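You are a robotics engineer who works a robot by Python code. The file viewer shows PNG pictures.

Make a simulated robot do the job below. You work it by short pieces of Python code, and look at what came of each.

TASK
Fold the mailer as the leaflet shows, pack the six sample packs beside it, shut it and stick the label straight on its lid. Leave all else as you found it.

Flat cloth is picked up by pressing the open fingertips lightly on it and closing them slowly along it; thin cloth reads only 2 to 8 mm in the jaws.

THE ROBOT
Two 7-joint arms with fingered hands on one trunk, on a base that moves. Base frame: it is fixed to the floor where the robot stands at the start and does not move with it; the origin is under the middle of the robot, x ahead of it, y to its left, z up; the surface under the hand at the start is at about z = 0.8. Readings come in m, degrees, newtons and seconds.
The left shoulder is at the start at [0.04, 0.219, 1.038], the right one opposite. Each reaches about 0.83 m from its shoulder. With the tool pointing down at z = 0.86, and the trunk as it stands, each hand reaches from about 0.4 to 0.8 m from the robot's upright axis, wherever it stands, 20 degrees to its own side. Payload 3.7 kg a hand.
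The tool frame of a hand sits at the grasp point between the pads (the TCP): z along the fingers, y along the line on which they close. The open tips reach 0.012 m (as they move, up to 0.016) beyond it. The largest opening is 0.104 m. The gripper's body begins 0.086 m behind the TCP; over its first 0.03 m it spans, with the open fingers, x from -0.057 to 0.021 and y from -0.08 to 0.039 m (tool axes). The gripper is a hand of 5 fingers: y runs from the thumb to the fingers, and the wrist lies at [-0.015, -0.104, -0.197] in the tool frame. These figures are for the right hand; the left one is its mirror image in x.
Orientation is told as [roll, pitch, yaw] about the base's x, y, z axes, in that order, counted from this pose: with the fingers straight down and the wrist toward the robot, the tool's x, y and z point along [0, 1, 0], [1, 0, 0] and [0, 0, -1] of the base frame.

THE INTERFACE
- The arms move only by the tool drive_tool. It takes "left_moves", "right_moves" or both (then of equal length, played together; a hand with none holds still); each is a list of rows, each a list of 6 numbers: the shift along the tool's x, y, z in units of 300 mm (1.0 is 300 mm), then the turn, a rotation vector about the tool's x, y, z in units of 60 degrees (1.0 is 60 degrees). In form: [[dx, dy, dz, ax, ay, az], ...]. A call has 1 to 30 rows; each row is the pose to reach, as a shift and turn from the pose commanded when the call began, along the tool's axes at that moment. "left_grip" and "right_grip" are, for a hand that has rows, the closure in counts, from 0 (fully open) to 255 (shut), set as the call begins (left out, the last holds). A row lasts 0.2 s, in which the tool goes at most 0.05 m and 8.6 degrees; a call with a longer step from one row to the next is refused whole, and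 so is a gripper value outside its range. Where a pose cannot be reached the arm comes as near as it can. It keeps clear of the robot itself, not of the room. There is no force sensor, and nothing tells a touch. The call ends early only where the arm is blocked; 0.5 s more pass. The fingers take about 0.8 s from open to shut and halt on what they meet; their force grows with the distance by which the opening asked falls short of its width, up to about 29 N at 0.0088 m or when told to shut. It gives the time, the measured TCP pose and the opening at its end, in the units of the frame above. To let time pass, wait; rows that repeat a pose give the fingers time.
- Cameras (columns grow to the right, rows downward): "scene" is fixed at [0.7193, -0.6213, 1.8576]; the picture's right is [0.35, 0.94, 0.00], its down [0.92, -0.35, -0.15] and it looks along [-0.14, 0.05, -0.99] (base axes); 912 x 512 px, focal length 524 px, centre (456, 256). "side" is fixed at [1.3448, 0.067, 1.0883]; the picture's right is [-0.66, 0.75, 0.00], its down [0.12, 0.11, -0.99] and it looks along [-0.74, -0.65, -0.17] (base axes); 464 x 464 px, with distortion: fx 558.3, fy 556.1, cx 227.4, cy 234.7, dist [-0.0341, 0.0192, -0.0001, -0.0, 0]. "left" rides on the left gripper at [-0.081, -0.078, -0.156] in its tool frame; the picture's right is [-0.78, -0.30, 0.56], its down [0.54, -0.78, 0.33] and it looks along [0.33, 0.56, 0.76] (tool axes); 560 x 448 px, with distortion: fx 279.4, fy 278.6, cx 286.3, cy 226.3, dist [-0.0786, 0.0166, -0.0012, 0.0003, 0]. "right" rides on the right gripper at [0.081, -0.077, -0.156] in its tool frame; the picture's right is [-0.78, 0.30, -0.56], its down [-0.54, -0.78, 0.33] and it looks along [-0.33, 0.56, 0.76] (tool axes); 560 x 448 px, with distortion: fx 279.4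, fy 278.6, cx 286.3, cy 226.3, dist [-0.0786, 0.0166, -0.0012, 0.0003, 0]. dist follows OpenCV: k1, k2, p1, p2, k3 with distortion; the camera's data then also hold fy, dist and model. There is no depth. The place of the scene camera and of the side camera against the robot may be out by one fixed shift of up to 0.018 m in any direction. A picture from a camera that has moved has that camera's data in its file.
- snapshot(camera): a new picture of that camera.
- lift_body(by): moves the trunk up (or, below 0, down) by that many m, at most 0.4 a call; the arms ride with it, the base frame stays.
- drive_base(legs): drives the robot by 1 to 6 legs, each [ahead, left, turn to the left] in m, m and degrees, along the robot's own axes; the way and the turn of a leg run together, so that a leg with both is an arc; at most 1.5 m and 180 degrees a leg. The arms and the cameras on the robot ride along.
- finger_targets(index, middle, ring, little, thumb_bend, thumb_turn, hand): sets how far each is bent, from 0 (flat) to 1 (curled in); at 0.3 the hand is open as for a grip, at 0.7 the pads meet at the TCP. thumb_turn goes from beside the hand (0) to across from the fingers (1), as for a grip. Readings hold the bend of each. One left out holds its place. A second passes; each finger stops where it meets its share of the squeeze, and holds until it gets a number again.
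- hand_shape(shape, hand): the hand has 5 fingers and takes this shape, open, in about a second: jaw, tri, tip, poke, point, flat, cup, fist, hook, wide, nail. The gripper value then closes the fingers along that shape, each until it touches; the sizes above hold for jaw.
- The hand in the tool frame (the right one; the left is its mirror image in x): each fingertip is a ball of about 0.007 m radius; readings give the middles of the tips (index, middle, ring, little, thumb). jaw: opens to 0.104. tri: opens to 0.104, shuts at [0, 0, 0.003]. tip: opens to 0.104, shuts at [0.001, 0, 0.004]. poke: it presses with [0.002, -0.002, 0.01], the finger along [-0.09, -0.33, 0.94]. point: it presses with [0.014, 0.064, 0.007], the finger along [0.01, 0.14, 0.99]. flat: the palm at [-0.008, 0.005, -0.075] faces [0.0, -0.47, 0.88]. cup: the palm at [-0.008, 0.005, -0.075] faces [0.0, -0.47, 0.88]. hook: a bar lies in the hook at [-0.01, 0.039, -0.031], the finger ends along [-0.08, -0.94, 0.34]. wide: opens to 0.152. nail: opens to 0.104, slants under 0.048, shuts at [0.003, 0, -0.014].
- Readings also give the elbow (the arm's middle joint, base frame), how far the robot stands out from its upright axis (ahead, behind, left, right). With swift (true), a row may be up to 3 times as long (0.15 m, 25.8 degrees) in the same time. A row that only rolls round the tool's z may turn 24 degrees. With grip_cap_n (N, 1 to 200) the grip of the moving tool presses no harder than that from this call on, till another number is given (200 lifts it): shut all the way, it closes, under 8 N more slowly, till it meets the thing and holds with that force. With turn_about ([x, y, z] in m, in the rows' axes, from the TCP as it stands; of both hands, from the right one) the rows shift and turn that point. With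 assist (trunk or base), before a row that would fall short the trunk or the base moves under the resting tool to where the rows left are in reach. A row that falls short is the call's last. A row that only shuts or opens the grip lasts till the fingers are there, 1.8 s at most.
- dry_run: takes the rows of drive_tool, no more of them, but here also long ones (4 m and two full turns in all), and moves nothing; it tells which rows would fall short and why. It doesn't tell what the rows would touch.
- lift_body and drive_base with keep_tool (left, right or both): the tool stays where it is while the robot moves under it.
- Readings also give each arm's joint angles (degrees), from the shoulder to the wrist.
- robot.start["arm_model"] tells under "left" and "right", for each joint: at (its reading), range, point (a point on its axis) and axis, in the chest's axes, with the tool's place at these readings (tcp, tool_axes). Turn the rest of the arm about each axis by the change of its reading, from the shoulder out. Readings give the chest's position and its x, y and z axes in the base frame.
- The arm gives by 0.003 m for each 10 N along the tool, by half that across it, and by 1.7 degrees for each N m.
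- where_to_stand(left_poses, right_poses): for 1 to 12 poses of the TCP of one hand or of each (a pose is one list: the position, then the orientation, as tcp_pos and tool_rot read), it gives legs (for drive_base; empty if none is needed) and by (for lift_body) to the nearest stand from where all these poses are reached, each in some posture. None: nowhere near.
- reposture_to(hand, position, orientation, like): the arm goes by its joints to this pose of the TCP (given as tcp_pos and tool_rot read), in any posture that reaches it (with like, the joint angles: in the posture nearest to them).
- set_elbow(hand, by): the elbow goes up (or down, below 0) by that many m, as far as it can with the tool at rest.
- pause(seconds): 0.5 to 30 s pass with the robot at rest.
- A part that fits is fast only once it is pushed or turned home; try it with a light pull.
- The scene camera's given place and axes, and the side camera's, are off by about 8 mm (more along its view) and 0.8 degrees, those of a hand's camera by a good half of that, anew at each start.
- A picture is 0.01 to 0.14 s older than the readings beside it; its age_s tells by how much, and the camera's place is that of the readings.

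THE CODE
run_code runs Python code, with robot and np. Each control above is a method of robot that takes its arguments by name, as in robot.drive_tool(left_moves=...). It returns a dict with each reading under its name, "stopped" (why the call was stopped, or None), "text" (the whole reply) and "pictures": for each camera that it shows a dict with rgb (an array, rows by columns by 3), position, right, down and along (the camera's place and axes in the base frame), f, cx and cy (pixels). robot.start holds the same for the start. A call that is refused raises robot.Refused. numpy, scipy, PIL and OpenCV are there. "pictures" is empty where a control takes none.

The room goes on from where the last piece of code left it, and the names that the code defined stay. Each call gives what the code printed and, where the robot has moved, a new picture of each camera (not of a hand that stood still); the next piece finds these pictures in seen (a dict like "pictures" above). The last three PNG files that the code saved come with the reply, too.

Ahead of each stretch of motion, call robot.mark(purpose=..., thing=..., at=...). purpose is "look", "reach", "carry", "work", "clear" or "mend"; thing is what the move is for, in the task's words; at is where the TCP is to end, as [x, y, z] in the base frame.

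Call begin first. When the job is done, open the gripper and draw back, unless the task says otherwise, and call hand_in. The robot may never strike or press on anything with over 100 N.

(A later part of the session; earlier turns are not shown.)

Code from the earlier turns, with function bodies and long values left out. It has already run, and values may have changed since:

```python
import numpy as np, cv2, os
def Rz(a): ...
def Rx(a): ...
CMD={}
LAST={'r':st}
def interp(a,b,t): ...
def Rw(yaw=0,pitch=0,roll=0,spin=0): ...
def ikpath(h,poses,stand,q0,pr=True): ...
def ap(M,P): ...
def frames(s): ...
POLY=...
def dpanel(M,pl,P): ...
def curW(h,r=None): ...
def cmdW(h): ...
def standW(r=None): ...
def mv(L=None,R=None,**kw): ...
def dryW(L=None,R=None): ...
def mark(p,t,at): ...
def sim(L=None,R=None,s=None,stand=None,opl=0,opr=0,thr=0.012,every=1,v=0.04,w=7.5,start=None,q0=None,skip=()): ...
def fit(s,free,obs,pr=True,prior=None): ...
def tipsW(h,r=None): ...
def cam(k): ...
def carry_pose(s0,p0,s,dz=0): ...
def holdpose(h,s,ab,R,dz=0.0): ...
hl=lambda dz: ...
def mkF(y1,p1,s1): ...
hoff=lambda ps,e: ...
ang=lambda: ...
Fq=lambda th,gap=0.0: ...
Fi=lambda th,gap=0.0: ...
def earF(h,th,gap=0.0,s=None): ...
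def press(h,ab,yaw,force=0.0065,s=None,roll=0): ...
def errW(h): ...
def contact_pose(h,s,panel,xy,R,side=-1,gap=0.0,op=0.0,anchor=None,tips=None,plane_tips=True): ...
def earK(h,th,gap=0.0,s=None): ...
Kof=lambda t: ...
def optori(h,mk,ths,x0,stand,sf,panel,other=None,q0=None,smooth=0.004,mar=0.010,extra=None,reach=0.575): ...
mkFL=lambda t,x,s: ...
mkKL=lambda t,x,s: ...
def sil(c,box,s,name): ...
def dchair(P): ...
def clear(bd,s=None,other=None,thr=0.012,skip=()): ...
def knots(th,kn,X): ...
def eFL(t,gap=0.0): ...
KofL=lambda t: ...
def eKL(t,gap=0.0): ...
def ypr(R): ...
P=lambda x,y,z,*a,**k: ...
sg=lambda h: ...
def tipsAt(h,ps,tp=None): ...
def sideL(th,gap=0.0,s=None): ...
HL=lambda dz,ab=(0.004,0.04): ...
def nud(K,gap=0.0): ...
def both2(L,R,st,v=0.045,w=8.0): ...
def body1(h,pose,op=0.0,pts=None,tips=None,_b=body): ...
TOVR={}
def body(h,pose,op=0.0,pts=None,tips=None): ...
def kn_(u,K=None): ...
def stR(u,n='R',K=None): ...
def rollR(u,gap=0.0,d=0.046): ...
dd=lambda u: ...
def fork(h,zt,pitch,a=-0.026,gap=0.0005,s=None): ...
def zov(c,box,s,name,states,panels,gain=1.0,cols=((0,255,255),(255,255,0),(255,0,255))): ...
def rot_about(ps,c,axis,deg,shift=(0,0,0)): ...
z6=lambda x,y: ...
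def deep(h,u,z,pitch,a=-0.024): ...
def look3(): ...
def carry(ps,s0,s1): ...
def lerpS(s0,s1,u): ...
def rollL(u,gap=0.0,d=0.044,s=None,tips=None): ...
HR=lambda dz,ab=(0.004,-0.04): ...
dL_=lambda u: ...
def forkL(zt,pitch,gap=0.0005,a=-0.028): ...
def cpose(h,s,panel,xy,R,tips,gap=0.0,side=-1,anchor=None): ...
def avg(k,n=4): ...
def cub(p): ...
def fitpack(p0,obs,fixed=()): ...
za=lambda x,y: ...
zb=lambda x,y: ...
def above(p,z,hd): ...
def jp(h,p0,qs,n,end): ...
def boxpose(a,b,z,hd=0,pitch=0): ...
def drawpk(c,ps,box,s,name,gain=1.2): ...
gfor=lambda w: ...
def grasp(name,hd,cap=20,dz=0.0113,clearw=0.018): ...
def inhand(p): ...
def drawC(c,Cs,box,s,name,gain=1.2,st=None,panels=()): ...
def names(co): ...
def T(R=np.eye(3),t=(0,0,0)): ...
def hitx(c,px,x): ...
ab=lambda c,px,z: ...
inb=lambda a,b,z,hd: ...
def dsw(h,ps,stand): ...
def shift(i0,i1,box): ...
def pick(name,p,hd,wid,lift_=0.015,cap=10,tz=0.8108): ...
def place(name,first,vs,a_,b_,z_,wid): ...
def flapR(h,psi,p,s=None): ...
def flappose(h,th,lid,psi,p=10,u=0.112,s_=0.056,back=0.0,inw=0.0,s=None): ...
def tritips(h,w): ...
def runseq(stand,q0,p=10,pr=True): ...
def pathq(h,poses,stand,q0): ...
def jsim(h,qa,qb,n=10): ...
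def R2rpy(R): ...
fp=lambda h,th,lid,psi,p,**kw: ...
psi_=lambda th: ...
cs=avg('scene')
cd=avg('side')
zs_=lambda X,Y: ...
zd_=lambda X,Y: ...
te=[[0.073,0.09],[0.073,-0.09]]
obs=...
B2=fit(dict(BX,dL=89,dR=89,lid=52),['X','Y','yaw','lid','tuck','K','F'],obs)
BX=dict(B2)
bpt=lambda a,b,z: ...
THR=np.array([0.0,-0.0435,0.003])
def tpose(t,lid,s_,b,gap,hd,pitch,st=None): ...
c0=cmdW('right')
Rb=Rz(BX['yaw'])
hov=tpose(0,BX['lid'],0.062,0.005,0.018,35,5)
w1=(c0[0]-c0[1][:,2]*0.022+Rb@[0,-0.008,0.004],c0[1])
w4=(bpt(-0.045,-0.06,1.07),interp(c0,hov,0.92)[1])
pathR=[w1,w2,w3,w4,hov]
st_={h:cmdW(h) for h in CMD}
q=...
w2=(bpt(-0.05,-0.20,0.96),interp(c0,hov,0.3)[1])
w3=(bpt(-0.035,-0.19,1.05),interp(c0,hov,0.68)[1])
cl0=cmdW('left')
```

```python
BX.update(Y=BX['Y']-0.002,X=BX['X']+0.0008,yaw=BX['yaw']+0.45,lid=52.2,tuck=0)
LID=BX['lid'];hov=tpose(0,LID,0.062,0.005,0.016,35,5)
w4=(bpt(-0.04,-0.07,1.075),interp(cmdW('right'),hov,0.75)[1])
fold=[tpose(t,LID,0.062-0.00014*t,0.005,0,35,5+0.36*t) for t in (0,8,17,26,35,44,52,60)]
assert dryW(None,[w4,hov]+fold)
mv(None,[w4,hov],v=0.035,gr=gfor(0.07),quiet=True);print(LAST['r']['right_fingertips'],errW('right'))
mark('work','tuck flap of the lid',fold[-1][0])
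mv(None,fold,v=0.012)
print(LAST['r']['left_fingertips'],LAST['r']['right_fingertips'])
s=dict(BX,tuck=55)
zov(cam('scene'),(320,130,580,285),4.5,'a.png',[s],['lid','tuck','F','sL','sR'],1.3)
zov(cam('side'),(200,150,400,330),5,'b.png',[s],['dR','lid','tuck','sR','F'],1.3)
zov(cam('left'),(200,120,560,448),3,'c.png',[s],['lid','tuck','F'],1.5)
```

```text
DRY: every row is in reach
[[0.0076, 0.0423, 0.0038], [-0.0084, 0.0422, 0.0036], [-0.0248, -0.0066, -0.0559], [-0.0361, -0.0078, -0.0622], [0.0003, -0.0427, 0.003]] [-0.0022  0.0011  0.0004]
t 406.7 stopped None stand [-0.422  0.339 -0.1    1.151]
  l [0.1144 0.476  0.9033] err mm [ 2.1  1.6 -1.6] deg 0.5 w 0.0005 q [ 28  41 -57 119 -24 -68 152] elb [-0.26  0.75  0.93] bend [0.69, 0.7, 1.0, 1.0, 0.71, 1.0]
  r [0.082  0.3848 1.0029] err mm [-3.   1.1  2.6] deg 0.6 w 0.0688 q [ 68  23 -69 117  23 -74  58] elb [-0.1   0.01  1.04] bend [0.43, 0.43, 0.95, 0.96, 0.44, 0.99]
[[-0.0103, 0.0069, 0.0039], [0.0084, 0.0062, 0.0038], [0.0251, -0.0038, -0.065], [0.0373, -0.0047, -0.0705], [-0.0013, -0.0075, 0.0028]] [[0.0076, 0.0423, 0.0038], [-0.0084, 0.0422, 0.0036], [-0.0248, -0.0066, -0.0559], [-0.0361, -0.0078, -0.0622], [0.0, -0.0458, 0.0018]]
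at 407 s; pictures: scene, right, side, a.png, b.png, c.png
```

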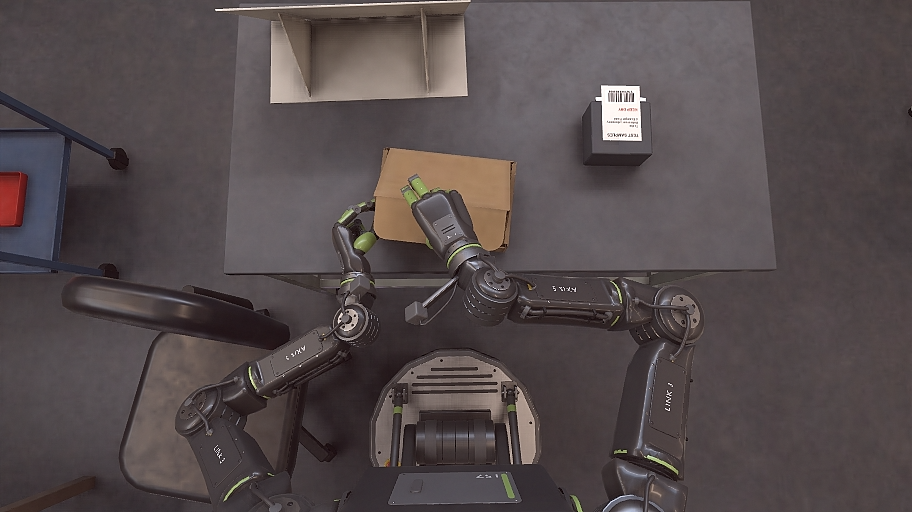

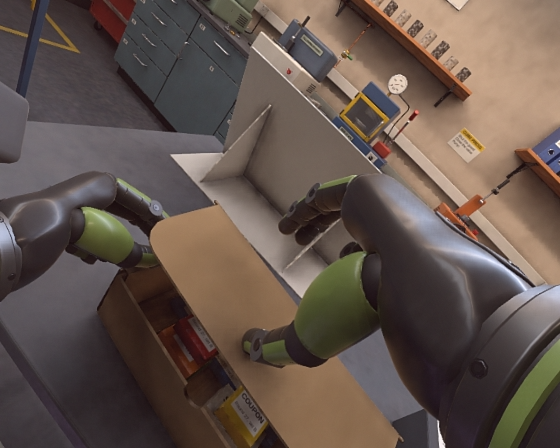

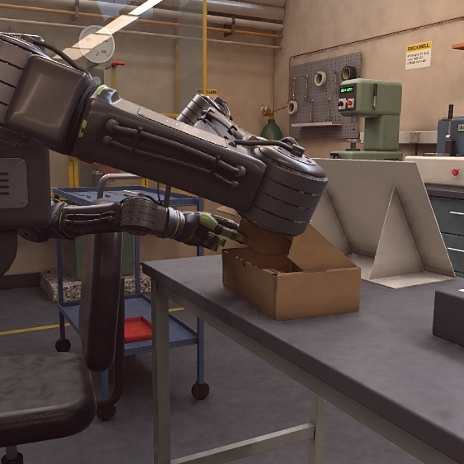

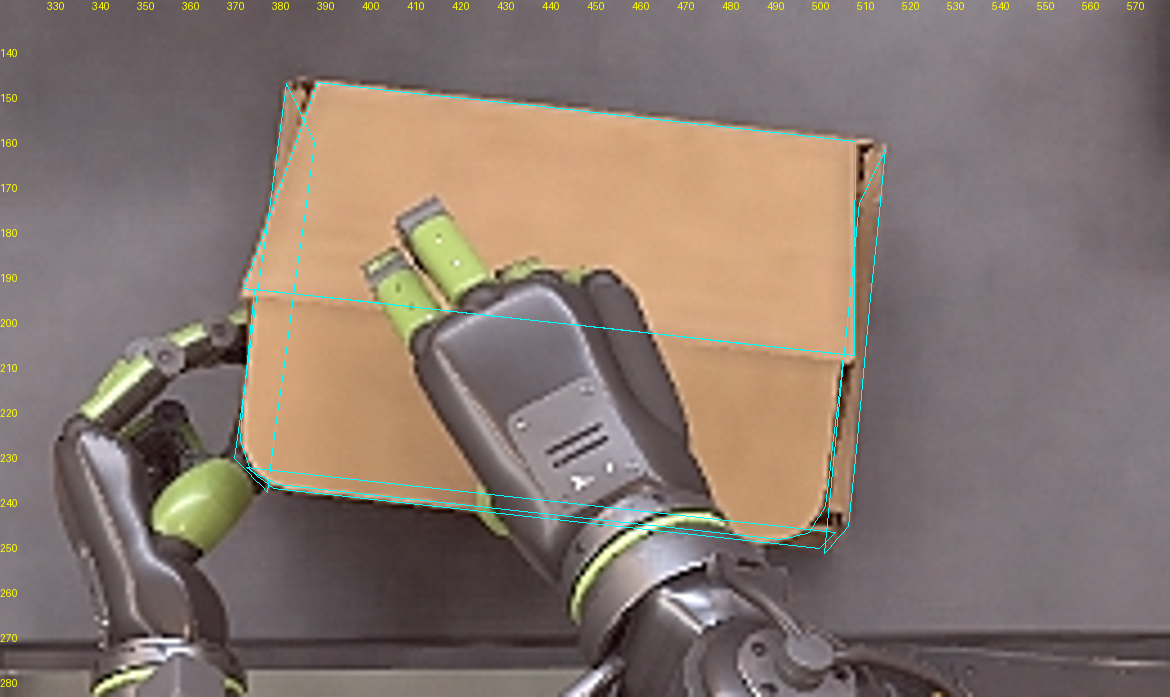

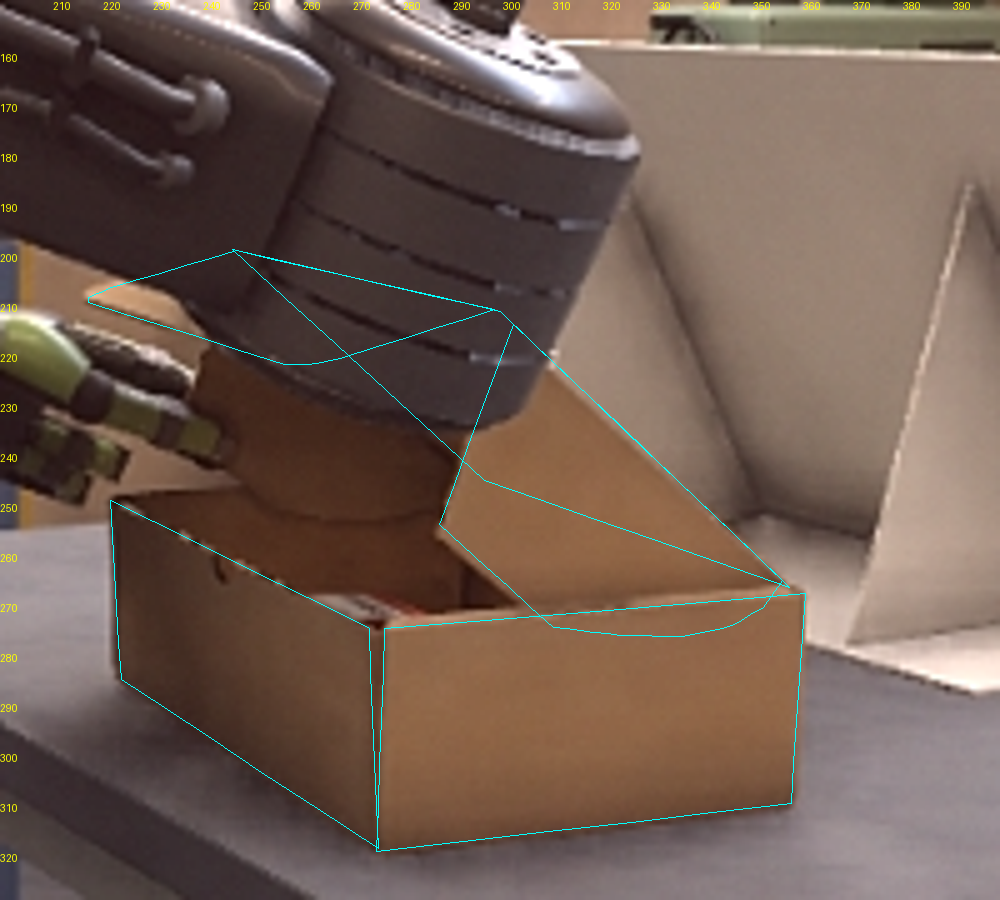

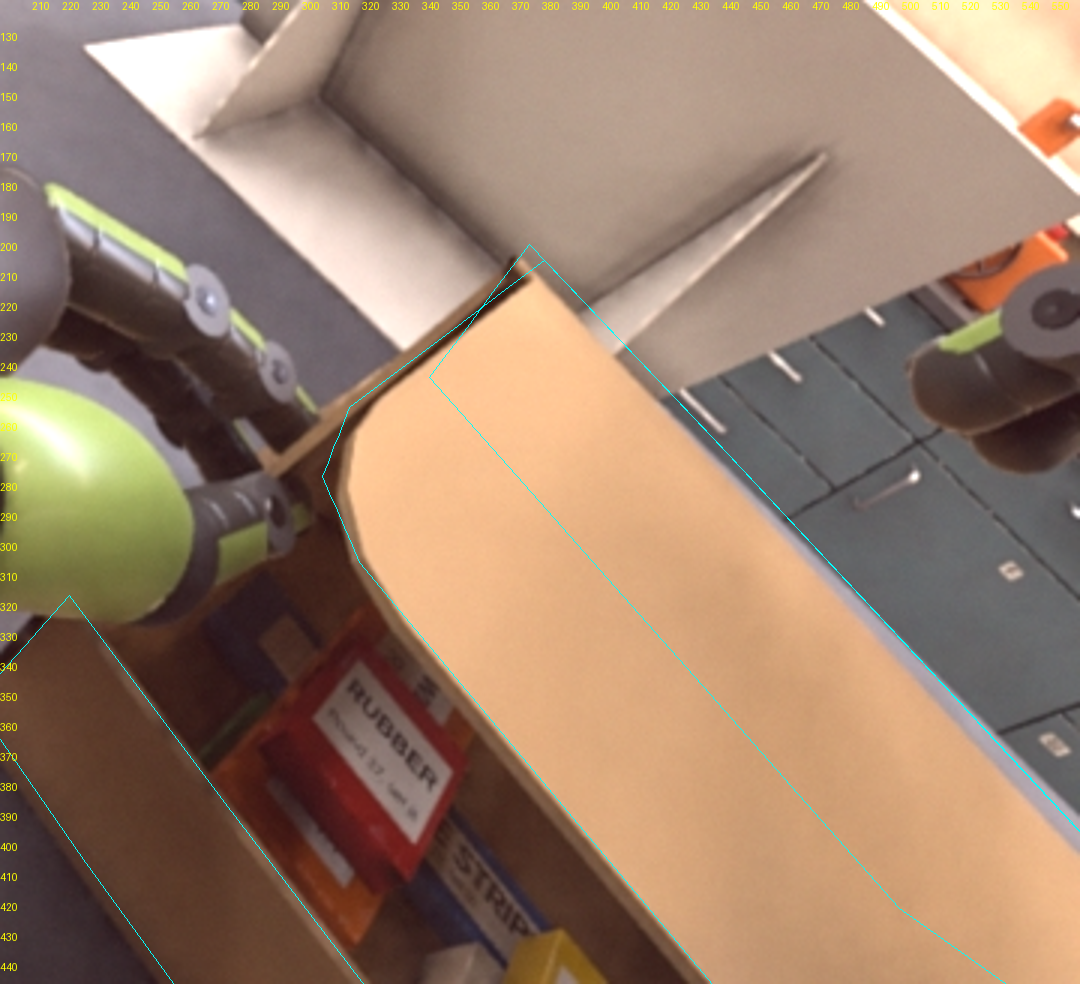

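```python
BX.update(lid=53,tuck=52)
THL=np.array([0.0,-0.034,0.003])
def lpose(lid,u,b,gap,psi,p,st=None):
    s=dict(st or BX,lid=lid);R_=flapR('left',psi,p,s)
    return (ap(frames(s)['lid'],[u,b,-(0.0085+gap)])[0]-R_@THL,R_)
c0=cmdW('left');Rb=Rz(BX['yaw'])
hovL=lpose(53,0.10,0.07,0.012,82,52)
w1=(c0[0]-c0[1][:,2]*0.018+Rb@[0,0.012,0.002],c0[1]);w1b=(w1[0]+Rb@[-0.005,0.035,0.004],interp(c0,hovL,0.08)[1])
w2=(bpt(-0.01,0.205,0.945),interp(c0,hovL,0.45)[1]);w3=(bpt(0.04,0.15,0.985),interp(c0,hovL,0.85)[1])
pathL=[w1,w1b,w2,w3,hovL]
TOVR['left']=tritips('left',0.025);TOVR['right']=tritips('right',0.071)
q=sim(pathL[:3],None,s=BX,every=1,thr=0.02,skip=('eFL','rL','iL'))
TOVR['left']=tritips('left',0.052)
st_={h:cmdW(h) for h in CMD};st_['left']=w2
q=sim(pathL[3:],None,s=BX,every=2,thr=0.03,skip=('eFL','rL','iL'),start=st_,q0=q);st_['left']=hovL
steps=[(62,53,30,28),(75,54,25,33),(88,56,20,38),(100,59,16,42),(107,62,15,45),(108,66,15,45),(106,70,15,45),(103,73,15,45)]
for t,l_,hd_,pt_ in steps:
    R_=tpose(t,l_,0.051,0.005,0,hd_,pt_);L_=lpose(l_,0.10,0.07,0,82,52);s=dict(BX,tuck=t,lid=l_)
    tip=ap(np.linalg.inv(frames(s)['base'])@frames(s)['tuck'],[0.073,0,-0.0015])[0]
    print(t,l_,'tip a,z',tip[[0,2]].round(3),end=' ')
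    q=sim([L_],[R_],s=s,start=st_,q0=q,every=99,thr=0.02,v=1,w=90,skip=('eFL','rL','iL'));st_=dict(left=L_,right=R_)
```

```text
0 l [0.1   0.496 0.913] [ 21  43 -49 123 -23 -65 148] dL/tip:0
1 l [0.1   0.532 0.917] [ 18  50 -42 124 -15 -57 144] 
2 l [0.114 0.537 0.924] [ 22  53 -42 122  -6 -51 138] 
3 l [0.128 0.543 0.931] [ 28  57 -44 119   3 -46 131] 
4 l [0.142 0.549 0.938] [ 36  60 -49 115  14 -40 124] 
5 l [0.156 0.555 0.945] [ 45  62 -56 110  25 -35 114] 
0 l [0.166 0.539 0.955] [ 55  60 -63 106  37 -34 103] 
2 l [0.188 0.509 0.975] [ 70  54 -73  97  61 -36  79] lid/tip:26 dL/tip:26
4 l [0.201 0.456 0.975] [ 76  44 -76  88  72 -41  64] lid/tip:15 lid/thumb:24 dL/tip:18 dL/thumb:24
5 l [0.204 0.419 0.965] [ 77  38 -77  84  73 -43  61] lid/tip:13 lid/thumb:23 other/thumb:29
62 53 tip a,z [-0.105  0.155] 0 l [0.196 0.42  0.956] [ 76  39 -77  86  71 -42  62] lid/tip:0 lid/thumb:11 | r [0.087 0.38  0.998] [ 67  23 -71 117  17 -77  64] tuck/tip:1
75 54 tip a,z [-0.099  0.137] 0 l [0.195 0.42  0.955] [ 75  39 -77  86  71 -42  62] lid/tip:0 lid/thumb:11 | r [0.089 0.376 0.987] [ 64  22 -74 119   5 -80  69] tuck/tip:0
88 56 tip a,z [-0.09   0.119] 0 l [0.193 0.42  0.952] [ 75  40 -77  87  70 -42  63] lid/tip:1 lid/thumb:12 | r [0.091 0.372 0.974] [ 60  21 -77 118  -7 -83  73] tuck/tip:0
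100 59 tip a,z [-0.078  0.102] 0 l [0.19  0.421 0.948] [ 74  40 -77  88  69 -42  63] lid/tip:1 lid/thumb:13 | r [0.095 0.369 0.961] [ 56  19 -79 116 -17 -84  77] tuck/tip:0
107 62 tip a,z [-0.071  0.09 ] 0 l [0.186 0.421 0.944] [ 74  41 -77  88  69 -42  64] lid/tip:1 lid/thumb:13 | r [0.097 0.368 0.951] [ 54  19 -80 115 -23 -83  79] tuck/tip:1
108 66 tip a,z [-0.07   0.079] 0 l [0.182 0.422 0.938] [ 73  41 -77  89  68 -41  65] lid/tip:1 lid/thumb:14 | r [0.095 0.368 0.94 ] [ 52  19 -81 114 -25 -82  79] F/tip:19 tuck/tip:0 tuck/thumb:19
106 70 tip a,z [-0.072  0.068] 0 l [0.179 0.422 0.932] [ 72  41 -77  90  67 -41  65] lid/tip:1 lid/thumb:15 | r [0.092 0.368 0.929] [ 51  19 -81 113 -27 -82  80] F/tip:8 lid/tip:19 tuck/tip:0 tuck/thumb:19
103 73 tip a,z [-0.076  0.061] 0 l [0.177 0.422 0.928] [ 72  42 -77  90  66 -40  66] lid/tip:0 lid/thumb:16 | r [0.089 0.369 0.921] [ 49  19 -81 113 -28 -81  80] F/tip:1 F/thumb:15 lid/tip:17 tuck/tip:0 tuck/thumb:19
at 407 s; pictures: none, as the robot has not moved
```

```python
w1=(c0[0]-c0[1][:,2]*0.022+Rb@[0,0.007,0.002],c0[1]);w1b=(w1[0]+Rb@[-0.003,0.038,0.004],interp(c0,hovL,0.08)[1])
assert dryW([w1,w1b,w2,w3,hovL],None)
mark('clear','left dust flap',w1b[0])
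mv([c0],None,gl=gfor(0.025),quiet=True)
mv([w1,w1b],None,v=[0.015,0.035],quiet=True)
mark('reach','lid',hovL[0])
mv([w2,w3,hovL],None,v=[0.04,0.035,0.03],gl=gfor(0.052))
print(LAST['r']['left_fingertips'],LAST['r']['right_fingertips'])
zov(cam('scene'),(320,130,580,285),4.5,'a.png',[BX],['lid','tuck','F','sL','sR'],1.3)
zov(cam('side'),(200,150,400,330),5,'b.png',[BX],['dR','lid','tuck','sR','F'],1.3)
zov(cam('right'),(60,170,420,448),3,'c.png',[BX],['lid','tuck','F'],1.3)
```

```text
DRY: every row is in reach
t 413.0 stopped None stand [-0.421  0.338 -0.1    1.152]
  l [0.2031 0.4182 0.9657] err mm [-1.  -0.6  0.4] deg 0.3 w 0.0507 q [ 82  39 -84  84  76 -39  62] elb [-0.13  0.74  1.12] bend [0.5, 0.5, 0.95, 0.96, 0.53, 1.0]
  r [0.0836 0.3849 1.0008] err mm [-1.3  1.2  0.5] deg 0.4 w 0.0684 q [ 67  24 -69 117  22 -73  58] elb [-0.1   0.01  1.04] bend [0.43, 0.43, 0.95, 0.96, 0.45, 0.99]
[[-0.0087, 0.0329, 0.0043], [0.0081, 0.0326, 0.0034], [0.0247, -0.0066, -0.0546], [0.0358, -0.0078, -0.0618], [0.0004, -0.0341, 0.0028]] [[0.0076, 0.0423, 0.0038], [-0.0084, 0.0422, 0.0036], [-0.0248, -0.0066, -0.0559], [-0.0361, -0.0078, -0.0622], [-0.0002, -0.0424, 0.0034]]
at 413 s; pictures: scene, left, side, a.png, b.png, c.png
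```

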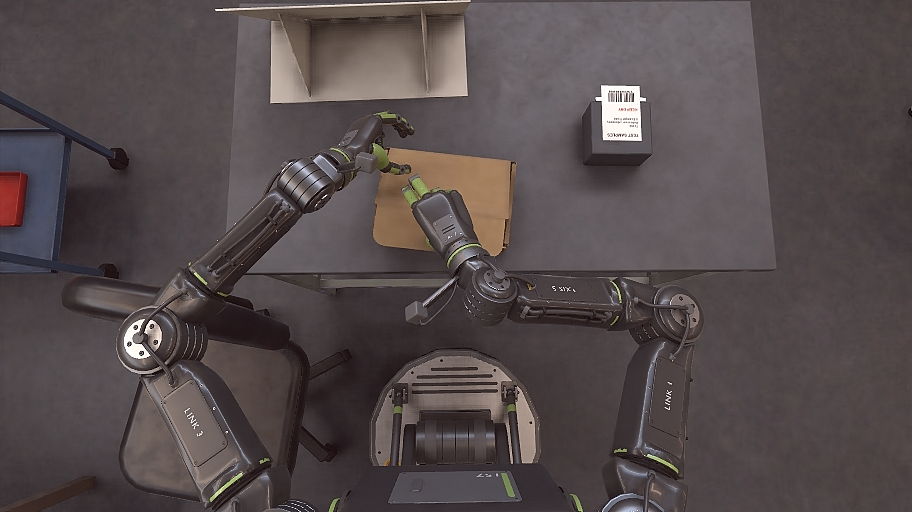

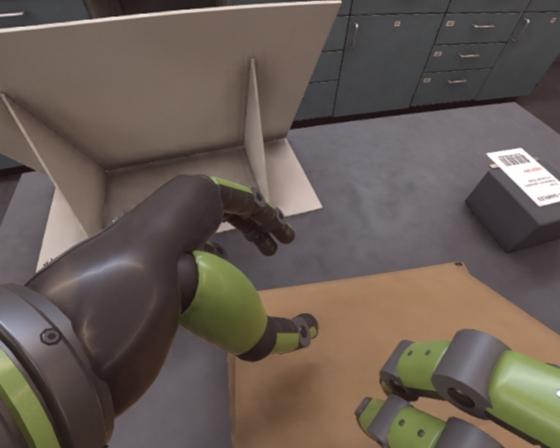

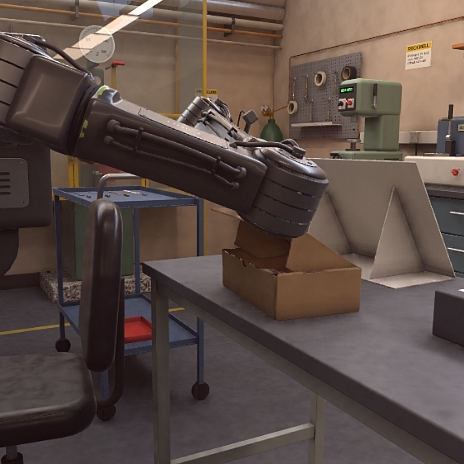

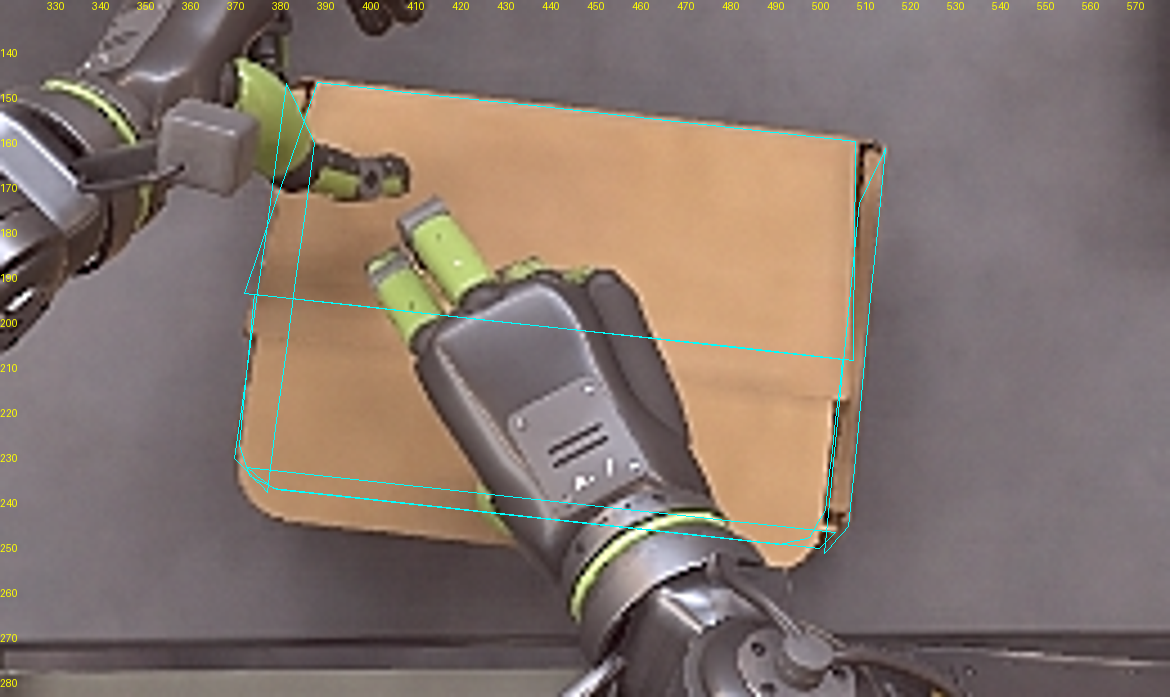

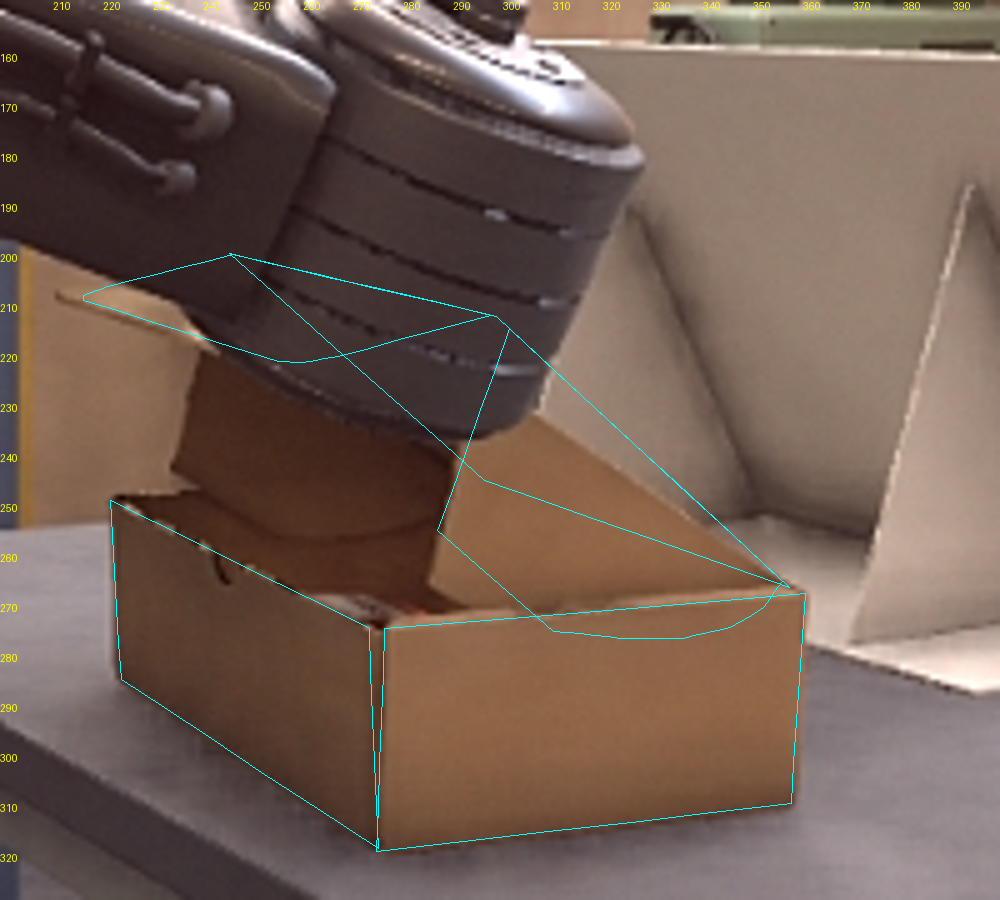

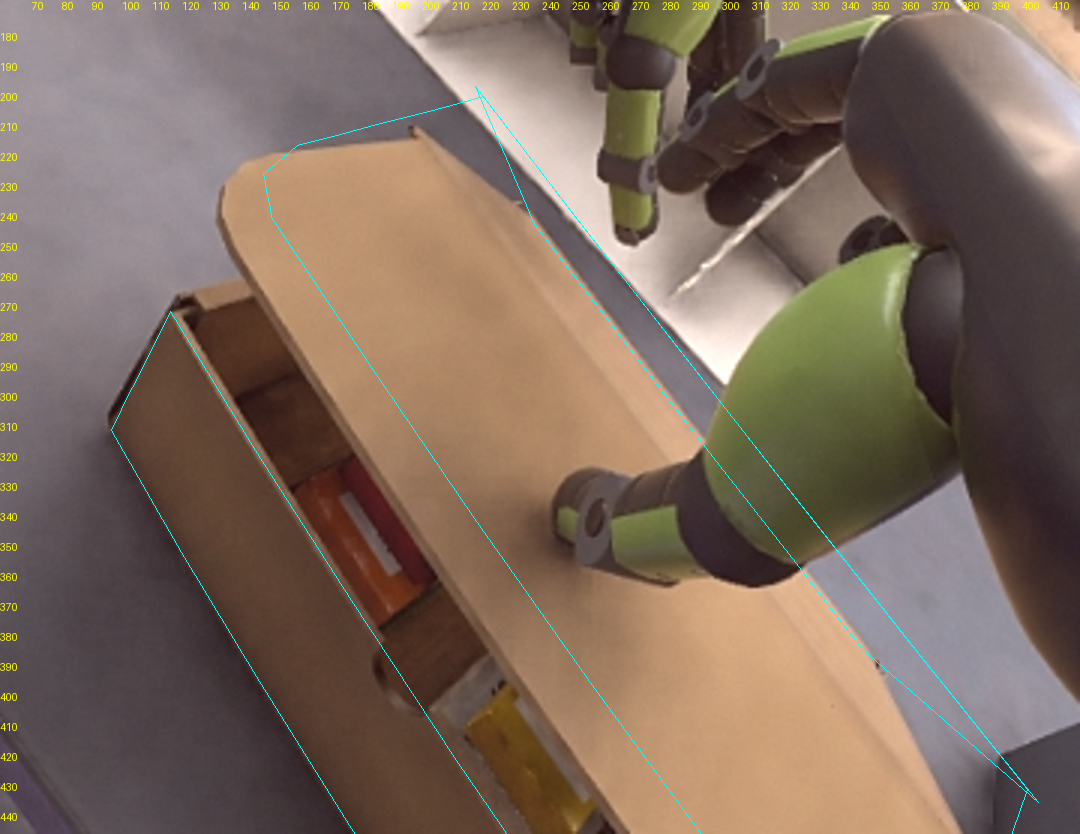

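```python
cs=avg('scene');cd=avg('side');cr=cam('right')
zr_=lambda X,Y:(60+X/3-0.5,170+Y/3-0.5)
obs=[(cs,'tuck',te,zs_(300,522)),(cs,'tuck',te,zs_(500,545)),(cs,'lid',[0.16,0.117],zs_(247,334)),(cs,'lid',[0.16,-0.117],zs_(849,399)),(cs,'lid',[[0,0.11],[0,-0.11]],zs_(400,89)),(cs,'lid',[[0,0.11],[0,-0.11]],zs_(800,135)),(cd,'tuck',te,zd_(110,314)),(cd,'lid',[[0,-0.117],[0.16,-0.117]],zd_(560,425)),(cr,'tuck',te,zr_(300,385)),(cr,'tuck',te,zr_(560,735)),(cr,'lid',[0.16,0.117],zr_(414,131)),(cr,'F',[[0.078,0.12],[0.078,-0.12]],zr_(230,400)),(cr,'F',[[0.078,0.12],[0.078,-0.12]],zr_(470,775))]
B2=fit(dict(BX,lid=60,tuck=32),['X','Y','yaw','lid','tuck'],obs);BX=B2
print('thumb on tuck',ap(np.linalg.inv(frames(BX)['tuck']),tipsW('right')[4]).round(4))
def first_contact(h,pose,dirv,tips,panels,s=None):
    s=s or BX;M=frames(s);p_=pose[0].copy()
    for i in range(300):
        P_,r_2,tg=body(h,(p_,pose[1]),0,None,tips);d={k_:dpanel(M[k_],POLY[k_],P_)-r_2 for k_ in panels};k_=min(d,key=lambda x_:d[x_].min());j=np.argmin(d[k_])
        if d[k_][j]<2e-4: return (p_,pose[1]),k_,tg[j],ap(np.linalg.inv(M['base']),P_[j])[0].round(3)
        p_=p_+dirv*max(d[k_][j],3e-4)
Rb=Rz(BX['yaw'])
for psi,p_,zt in ((82,52,0.865),(82,52,0.872),(92,52,0.868),(92,60,0.868),(100,60,0.868)):
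    R_=flapR('left',psi,p_);ps,k_,tg,at=first_contact('left',(bpt(0.14,0.07,zt)-R_@THL,R_),Rb@[-1,0,0],tritips('left',0.052),['K','lid','sL'])
    (q_,er,pt),=ikpath('left',[ps],standW(),np.array(LAST['r']['left_joint angles']),False)
    print(psi,p_,zt,ps[0].round(3),k_,tg,at,q_.round(),round(er,4),clear(body('left',ps,0,pt,tritips('left',0.052)),BX,None,0.04,skip=('eKL','rL','iL','dL','base')))
```

```text
{'X': 0.1406, 'Y': 0.3497, 'yaw': 353.0, 'lid': 60.7, 'tuck': 30.2} res [0.9 0.6 0.2 0.5 0.2 0.7 0.8 1.  5.  0.6 0.5 0.9 0.6]
thumb on tuck [[ 0.0414  0.007  -0.0087]]
82 52 0.865 [0.281 0.41  0.867] lid thumb [0.093 0.083 0.078] [ 72.  21. -81.  49.  93. -32.  31.] 0.0001 stand/fing:38 K/tip:3 K/thumb:0 lid/tip:6 lid/thumb:0 sL/tip:32 sL/thumb:25
82 52 0.872 [0.278 0.41  0.874] K tip [0.093 0.076 0.076] [ 73.  22. -82.  51.  91. -32.  33.] 0.0001 K/tip:0 K/thumb:1 lid/tip:0 lid/thumb:1 sL/tip:33 sL/thumb:30
92 52 0.868 [0.278 0.404 0.87 ] lid thumb [0.093 0.084 0.081] [ 72.  16. -73.  36. 106. -41.   5.] 0.0002 stand/fing:36 K/tip:1 K/thumb:0 lid/tip:2 lid/thumb:0 sL/thumb:27
92 60 0.868 [0.277 0.404 0.871] K tip [0.093 0.076 0.073] [ 75.  17. -80.  41.  97. -40.  15.] 0.0001 stand/fing:38 K/tip:0 K/thumb:0 lid/tip:1 lid/thumb:0 sL/thumb:34
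100 60 0.868 [0.275 0.399 0.871] K tip [0.093 0.076 0.073] [ 75.  11. -74.  29. 105. -47.  -5.] 0.0003 stand/fing:36 K/tip:0 K/thumb:1 lid/tip:1 lid/thumb:1 sL/thumb:35
at 413 s; pictures: none, as the robot has not moved
```

```python
RL=flapR('left',82,52)
thL=lambda a,b,z:(bpt(a,b,z)-RL@THL,RL)
stop,_,_,_=first_contact('left',thL(0.14,0.07,0.868),Rb@[-1,0,0],tritips('left',0.052),['K','lid','sL'])
stop=(stop[0]+Rb@[0.0015,0,0],RL)
FT=np.array([0,0.0422,0.0037])
def fgr(a,b,z,hd,pitch):
    R_=Rw(yaw=BX['yaw']+hd,pitch=pitch);return (bpt(a,b,z)-R_@FT,R_)
c0=cmdW('right')
pathL=[thL(0.05,0.07,0.96),thL(0.10,0.07,0.925),thL(0.108,0.07,0.89),stop]
pathR=[(c0[0]+Rb@[-0.003,0,0.025],c0[1]),fgr(-0.085,0.04,1.045,24,12),fgr(-0.135,0.03,1.035,15,0),fgr(-0.155,0.03,1.015,12,-5)]
TOVR['left']=tritips('left',0.052);TOVR['right']=tritips('right',0.069)
q=sim(pathL,pathR,s=BX,every=2,thr=0.02,skip=('eKL','rL','iL','dL'),v=0.03)
assert dryW(pathL,pathR+[fgr(-0.15,0.03,0.96,12,-5),fgr(-0.095,0.03,0.9,12,0)])
mark('reach','tuck flap of the lid',pathR[-1][0])
mv(pathL,pathR,v=[0.02,0.035,0.03,0.015])
zov(cam('scene'),(320,130,580,285),4.5,'a.png',[BX],['lid','tuck','F','sL','sR'],1.3)
zov(cam('side'),(200,150,400,330),5,'b.png',[BX],['dR','lid','tuck','sR','F'],1.3)
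zov(cam('right'),(120,150,480,448),3,'c.png',[BX],['lid','tuck','F'],1.3)
```

```text
0 l [0.233 0.415 0.962] [ 81  34 -84  75  80 -39  56]  | r [0.082 0.384 1.025] [ 70  23 -68 118  25 -75  58] 
2 l [0.266 0.411 0.939] [ 79  28 -82  62  86 -37  45]  | r [0.041 0.386 1.035] [ 78  18 -70 119  35 -92  68] 
4 l [0.286 0.409 0.91 ] [ 76  22 -79  50  90 -36  34]  | r [-0.005  0.389  1.039] [ 92  14 -78 118  55 -99  85] 
6 l [0.282 0.409 0.87 ] [ 72  21 -78  48  90 -33  31] K/tip:4 K/thumb:2 lid/tip:5 lid/thumb:2 | r [-0.051  0.395  1.022] [103  10 -86 116  73 -95 100] 
Traceback (most recent call last):
  File "code188", line 13, in <module>
    assert dryW(pathL,pathR+[fgr(-0.15,0.03,0.96,12,-5),fgr(-0.095,0.03,0.9,12,0)])
           ~~~~^^^^^^^^^^^^^^^^^^^^^^^^^^^^^^^^^^^^^^^^^^^^^^^^^^^^^^^^^^^^^^^^^^^^
  File "code14", line 15, in dryW
    def dryW(L=None,R=None): return dry(toB(L),toB(R))
                                    ~~~^^^^^^^^^^^^^^^
  File "code34", line 32, in dry
    r=robot.dry_run(**a);t='\n'.join(l for l in r['text'].split('\n') if 'fingertips' not in l);print('DRY:',t);return 'every row' in t
Refused: give rows for one hand, or as many for the one as for the other
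at 413 s; pictures: none, as the robot has not moved
```

```python
assert dryW(pathL+[stop,stop],pathR+[fgr(-0.15,0.03,0.96,12,-5),fgr(-0.095,0.03,0.9,12,0)])
mark('reach','tuck flap of the lid',pathR[-1][0])
mv(pathL,pathR,v=[0.02,0.035,0.03,0.015])
zov(cam('scene'),(320,130,580,285),4.5,'a.png',[BX],['lid','tuck','F','sL','sR'],1.3)
zov(cam('side'),(200,150,400,330),5,'b.png',[BX],['dR','lid','tuck','sR','F'],1.3)
zov(cam('right'),(120,150,480,448),3,'c.png',[BX],['lid','tuck','F'],1.3)
```

```text
DRY: every row is in reach
t 416.0 stopped None stand [-0.42   0.337 -0.1    1.157]
  l [0.2816 0.4085 0.8697] err mm [-0.3 -0.9 -0.7] deg 0.5 w 0.0507 q [ 71  21 -78  48  91 -33  30] elb [-0.09  0.65  1.07] bend [0.5, 0.5, 0.95, 0.96, 0.51, 1.0]
  r [-0.0511  0.3947  1.0225] err mm [-0.  -0.1  0.1] deg 0.3 w 0.0681 q [  91    8  -77  116   64 -107   95] elb [-0.07  0.09  1.17] bend [0.43, 0.43, 0.95, 0.96, 0.45, 0.99]
at 416 s; pictures: scene, right, left, side, a.png, b.png, c.png
```

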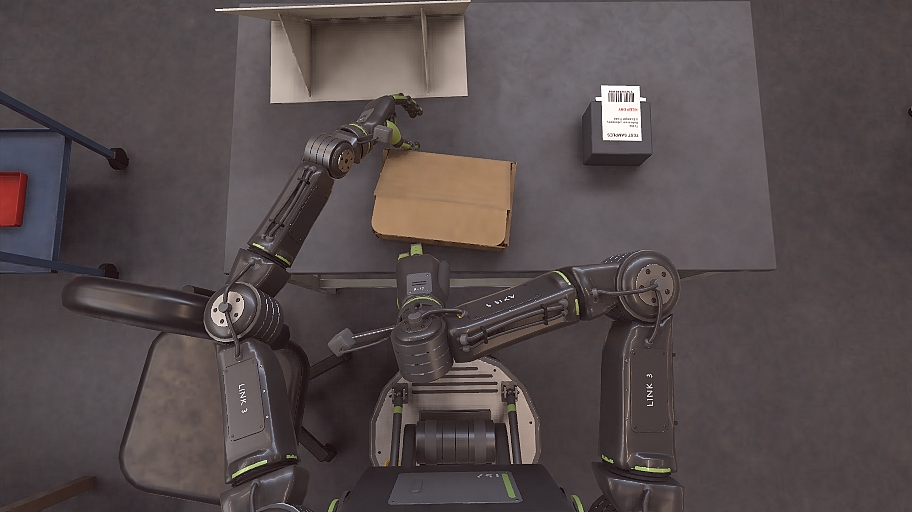

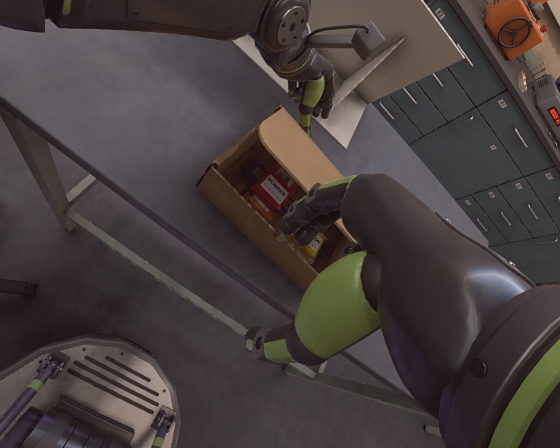

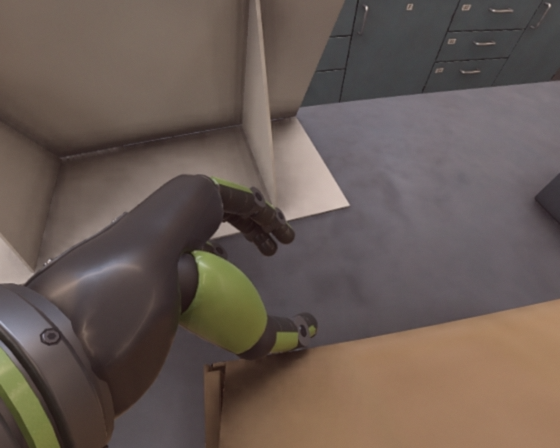

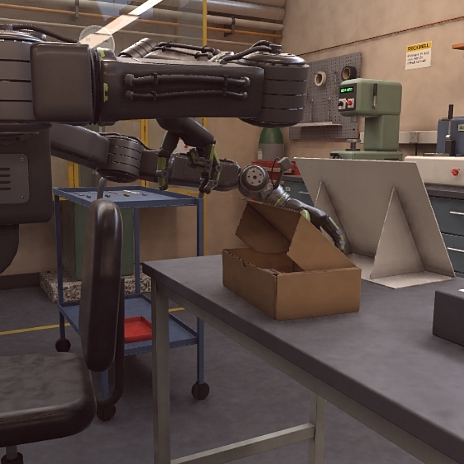

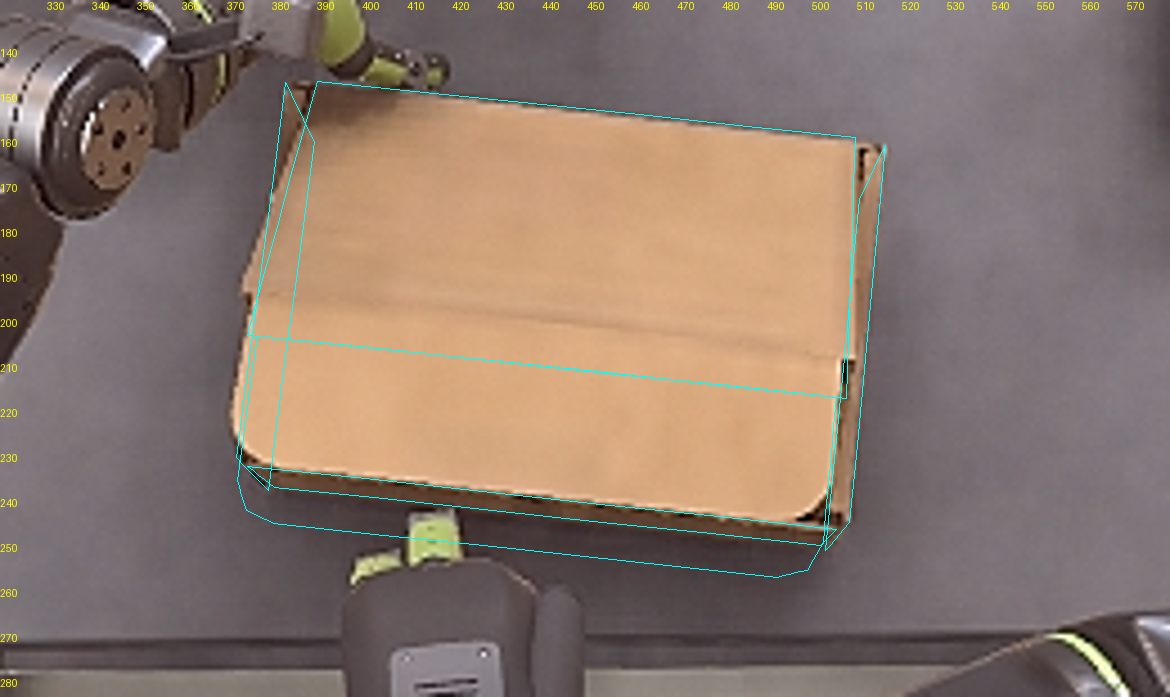

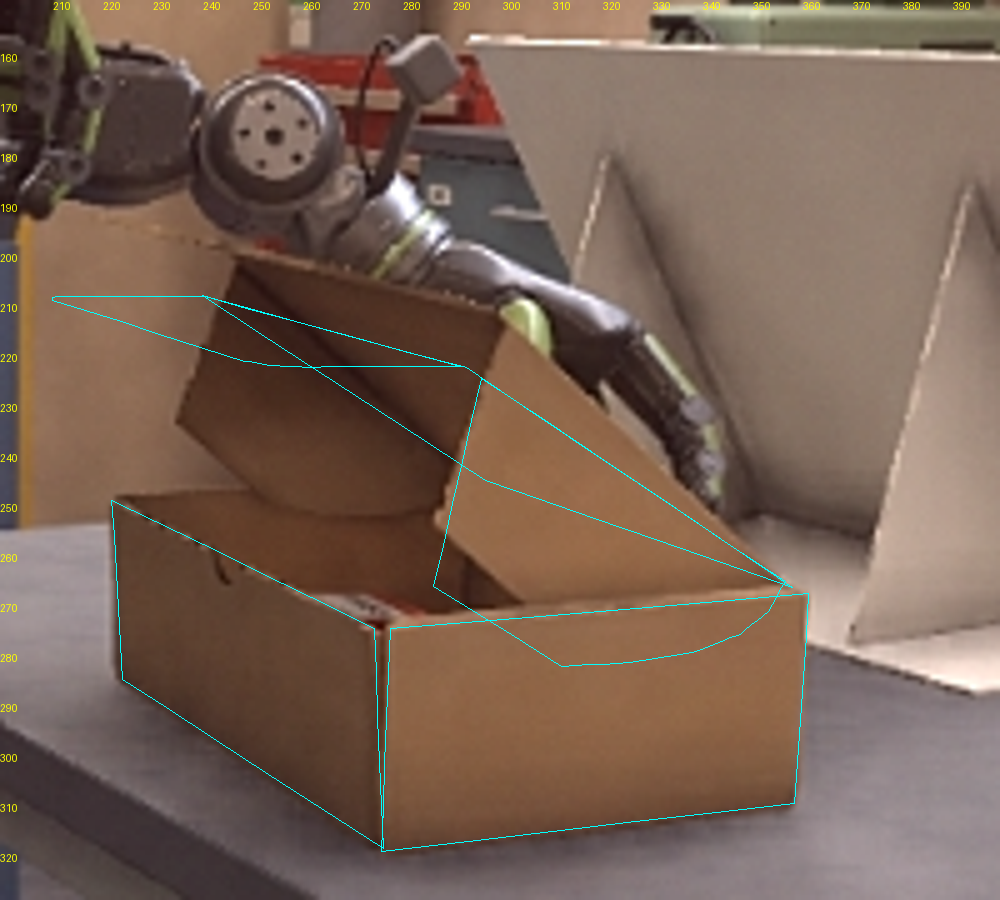

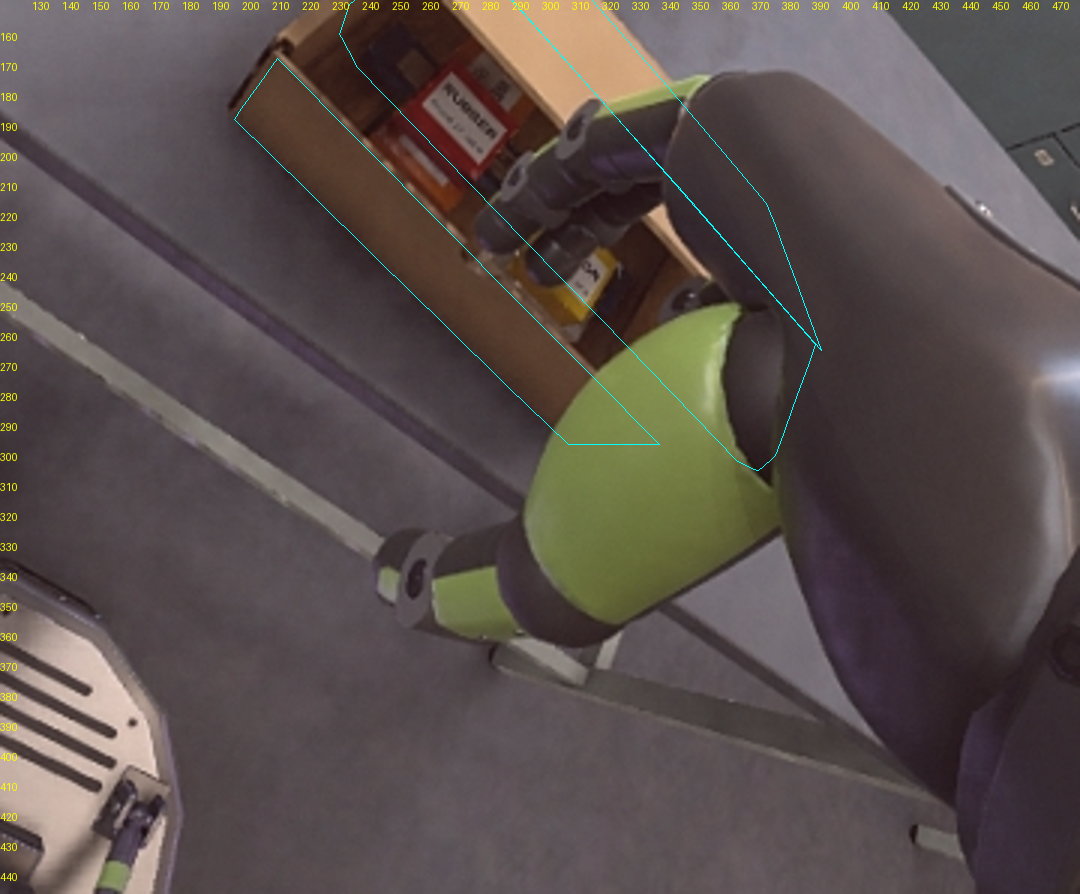

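```python
cs=avg('scene');cd=avg('side');cr=cam('right')
zr_=lambda X,Y:(120+X/3-0.5,150+Y/3-0.5)
obs=[(cs,'tuck',te,zs_(300,468)),(cs,'tuck',te,zs_(760,517)),(cs,'lid',[0.16,0.117],zs_(245,291)),(cs,'lid',[0.16,-0.117],zs_(854,356)),(cs,'lid',[[0,0.11],[0,-0.11]],zs_(500,104)),(cs,'lid',[[0,0.11],[0,-0.11]],zs_(800,137)),(cd,'lid',[[0,-0.117],[0.16,-0.117]],zd_(650,450)),(cd,'lid',[0.16,-0.117],zd_(498,305)),(cd,'tuck',te,zd_(160,232)),(cr,'tuck',te,zr_(500,58)),(cr,'tuck',te,zr_(690,257)),(cr,'F',[[0.078,0.12],[0.078,-0.12]],zr_(330,112)),(cr,'F',[[0.078,0.12],[0.078,-0.12]],zr_(570,345))]
BX=fit(dict(BX,lid=52,tuck=20),['X','Y','yaw','lid','tuck'],obs);Rb=Rz(BX['yaw'])
def edge(t,lid): return ap(np.linalg.inv(frames(BX)['base'])@frames(dict(BX,tuck=t,lid=lid))['tuck'],[0.073,0,0])[0]+[0,0,0.805]
def epose(t,lid,dz,pitch,hd=8,b=0.03,extra=0.0):
    E=edge(t,lid);ps,k_,tg,at=first_contact('right',fgr(E[0]-0.04,b,E[2]-dz,hd,pitch),Rb@[1,0,0],tritips('right',0.069),['tuck'],dict(BX,tuck=t,lid=lid))
    return (ps[0]+Rb@[extra,0,0],ps[1]),tg,at,E
plan_=[(BX['tuck'],BX['lid'],0.012,-6,0),(30,53,0.012,-6,0.001),(40,53.5,0.012,-6,0.002),(50,54,0.012,-6,0.004),(60,54,0.012,-5,0.004),(70,54,0.012,-4,0.004),(80,54,0.012,-2,0.004),(88,54,0.012,0,0.004),(94,54,0.012,0,0.004)]
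EP=[]
for t,l_,dz,pt_,ex in plan_:
    ps,tg,at,E=epose(t,l_,dz,pt_,extra=ex);EP.append(ps)
    print(round(t),round(l_,1),ps[0].round(3),tg,at,E[[0,2]].round(3),clear(body('right',ps,0,None,tritips('right',0.069)),dict(BX,tuck=t,lid=l_),None,0.02))
appr=(EP[0][0]+Rb@[-0.012,0,0],EP[0][1])
print(dryW(None,[appr]+EP))
```

```text
{'X': 0.1401, 'Y': 0.3501, 'yaw': 353.0, 'lid': 52.3, 'tuck': 25.9} res [0.4 0.3 0.5 0.6 0.5 0.9 0.4 1.6 0.7 0.8 1.5 0.3 2.5]
26 52.3 [-0.015  0.394  1.002] tip [-0.115  0.022  0.2  ] [-0.106  1.006] tuck/tip:0 tuck/fing:2
30 53 [-0.017  0.394  0.995] tip [-0.117  0.022  0.192] [-0.109  0.999] tuck/tip:-1 tuck/fing:2
40 53.5 [-0.018  0.394  0.98 ] tip [-0.119  0.022  0.178] [-0.111  0.984] tuck/tip:-2 tuck/fing:1
50 54 [-0.016  0.394  0.966] tip [-0.119  0.022  0.163] [-0.111  0.97 ] tuck/tip:-4 tuck/fing:0
60 54 [-0.012  0.393  0.953] tip [-0.116  0.022  0.151] [-0.107  0.958] tuck/tip:-4 tuck/fing:1
70 54 [-0.007  0.392  0.941] tip [-0.11   0.022  0.14 ] [-0.102  0.946] tuck/tip:-4 tuck/fing:0
80 54 [0.001 0.392 0.929] tip [-0.103  0.022  0.129] [-0.094  0.936] tuck/tip:-4 tuck/fing:0
88 54 [0.008 0.391 0.92 ] tip [-0.095  0.022  0.122] [-0.087  0.929] tuck/tip:-4 tuck/fing:0
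94 54 [0.014 0.39  0.916] tip [-0.089  0.022  0.118] [-0.081  0.924] tuck/tip:-4 tuck/fing:0
DRY: every row is in reach
True
at 416 s; pictures: scene, side
```

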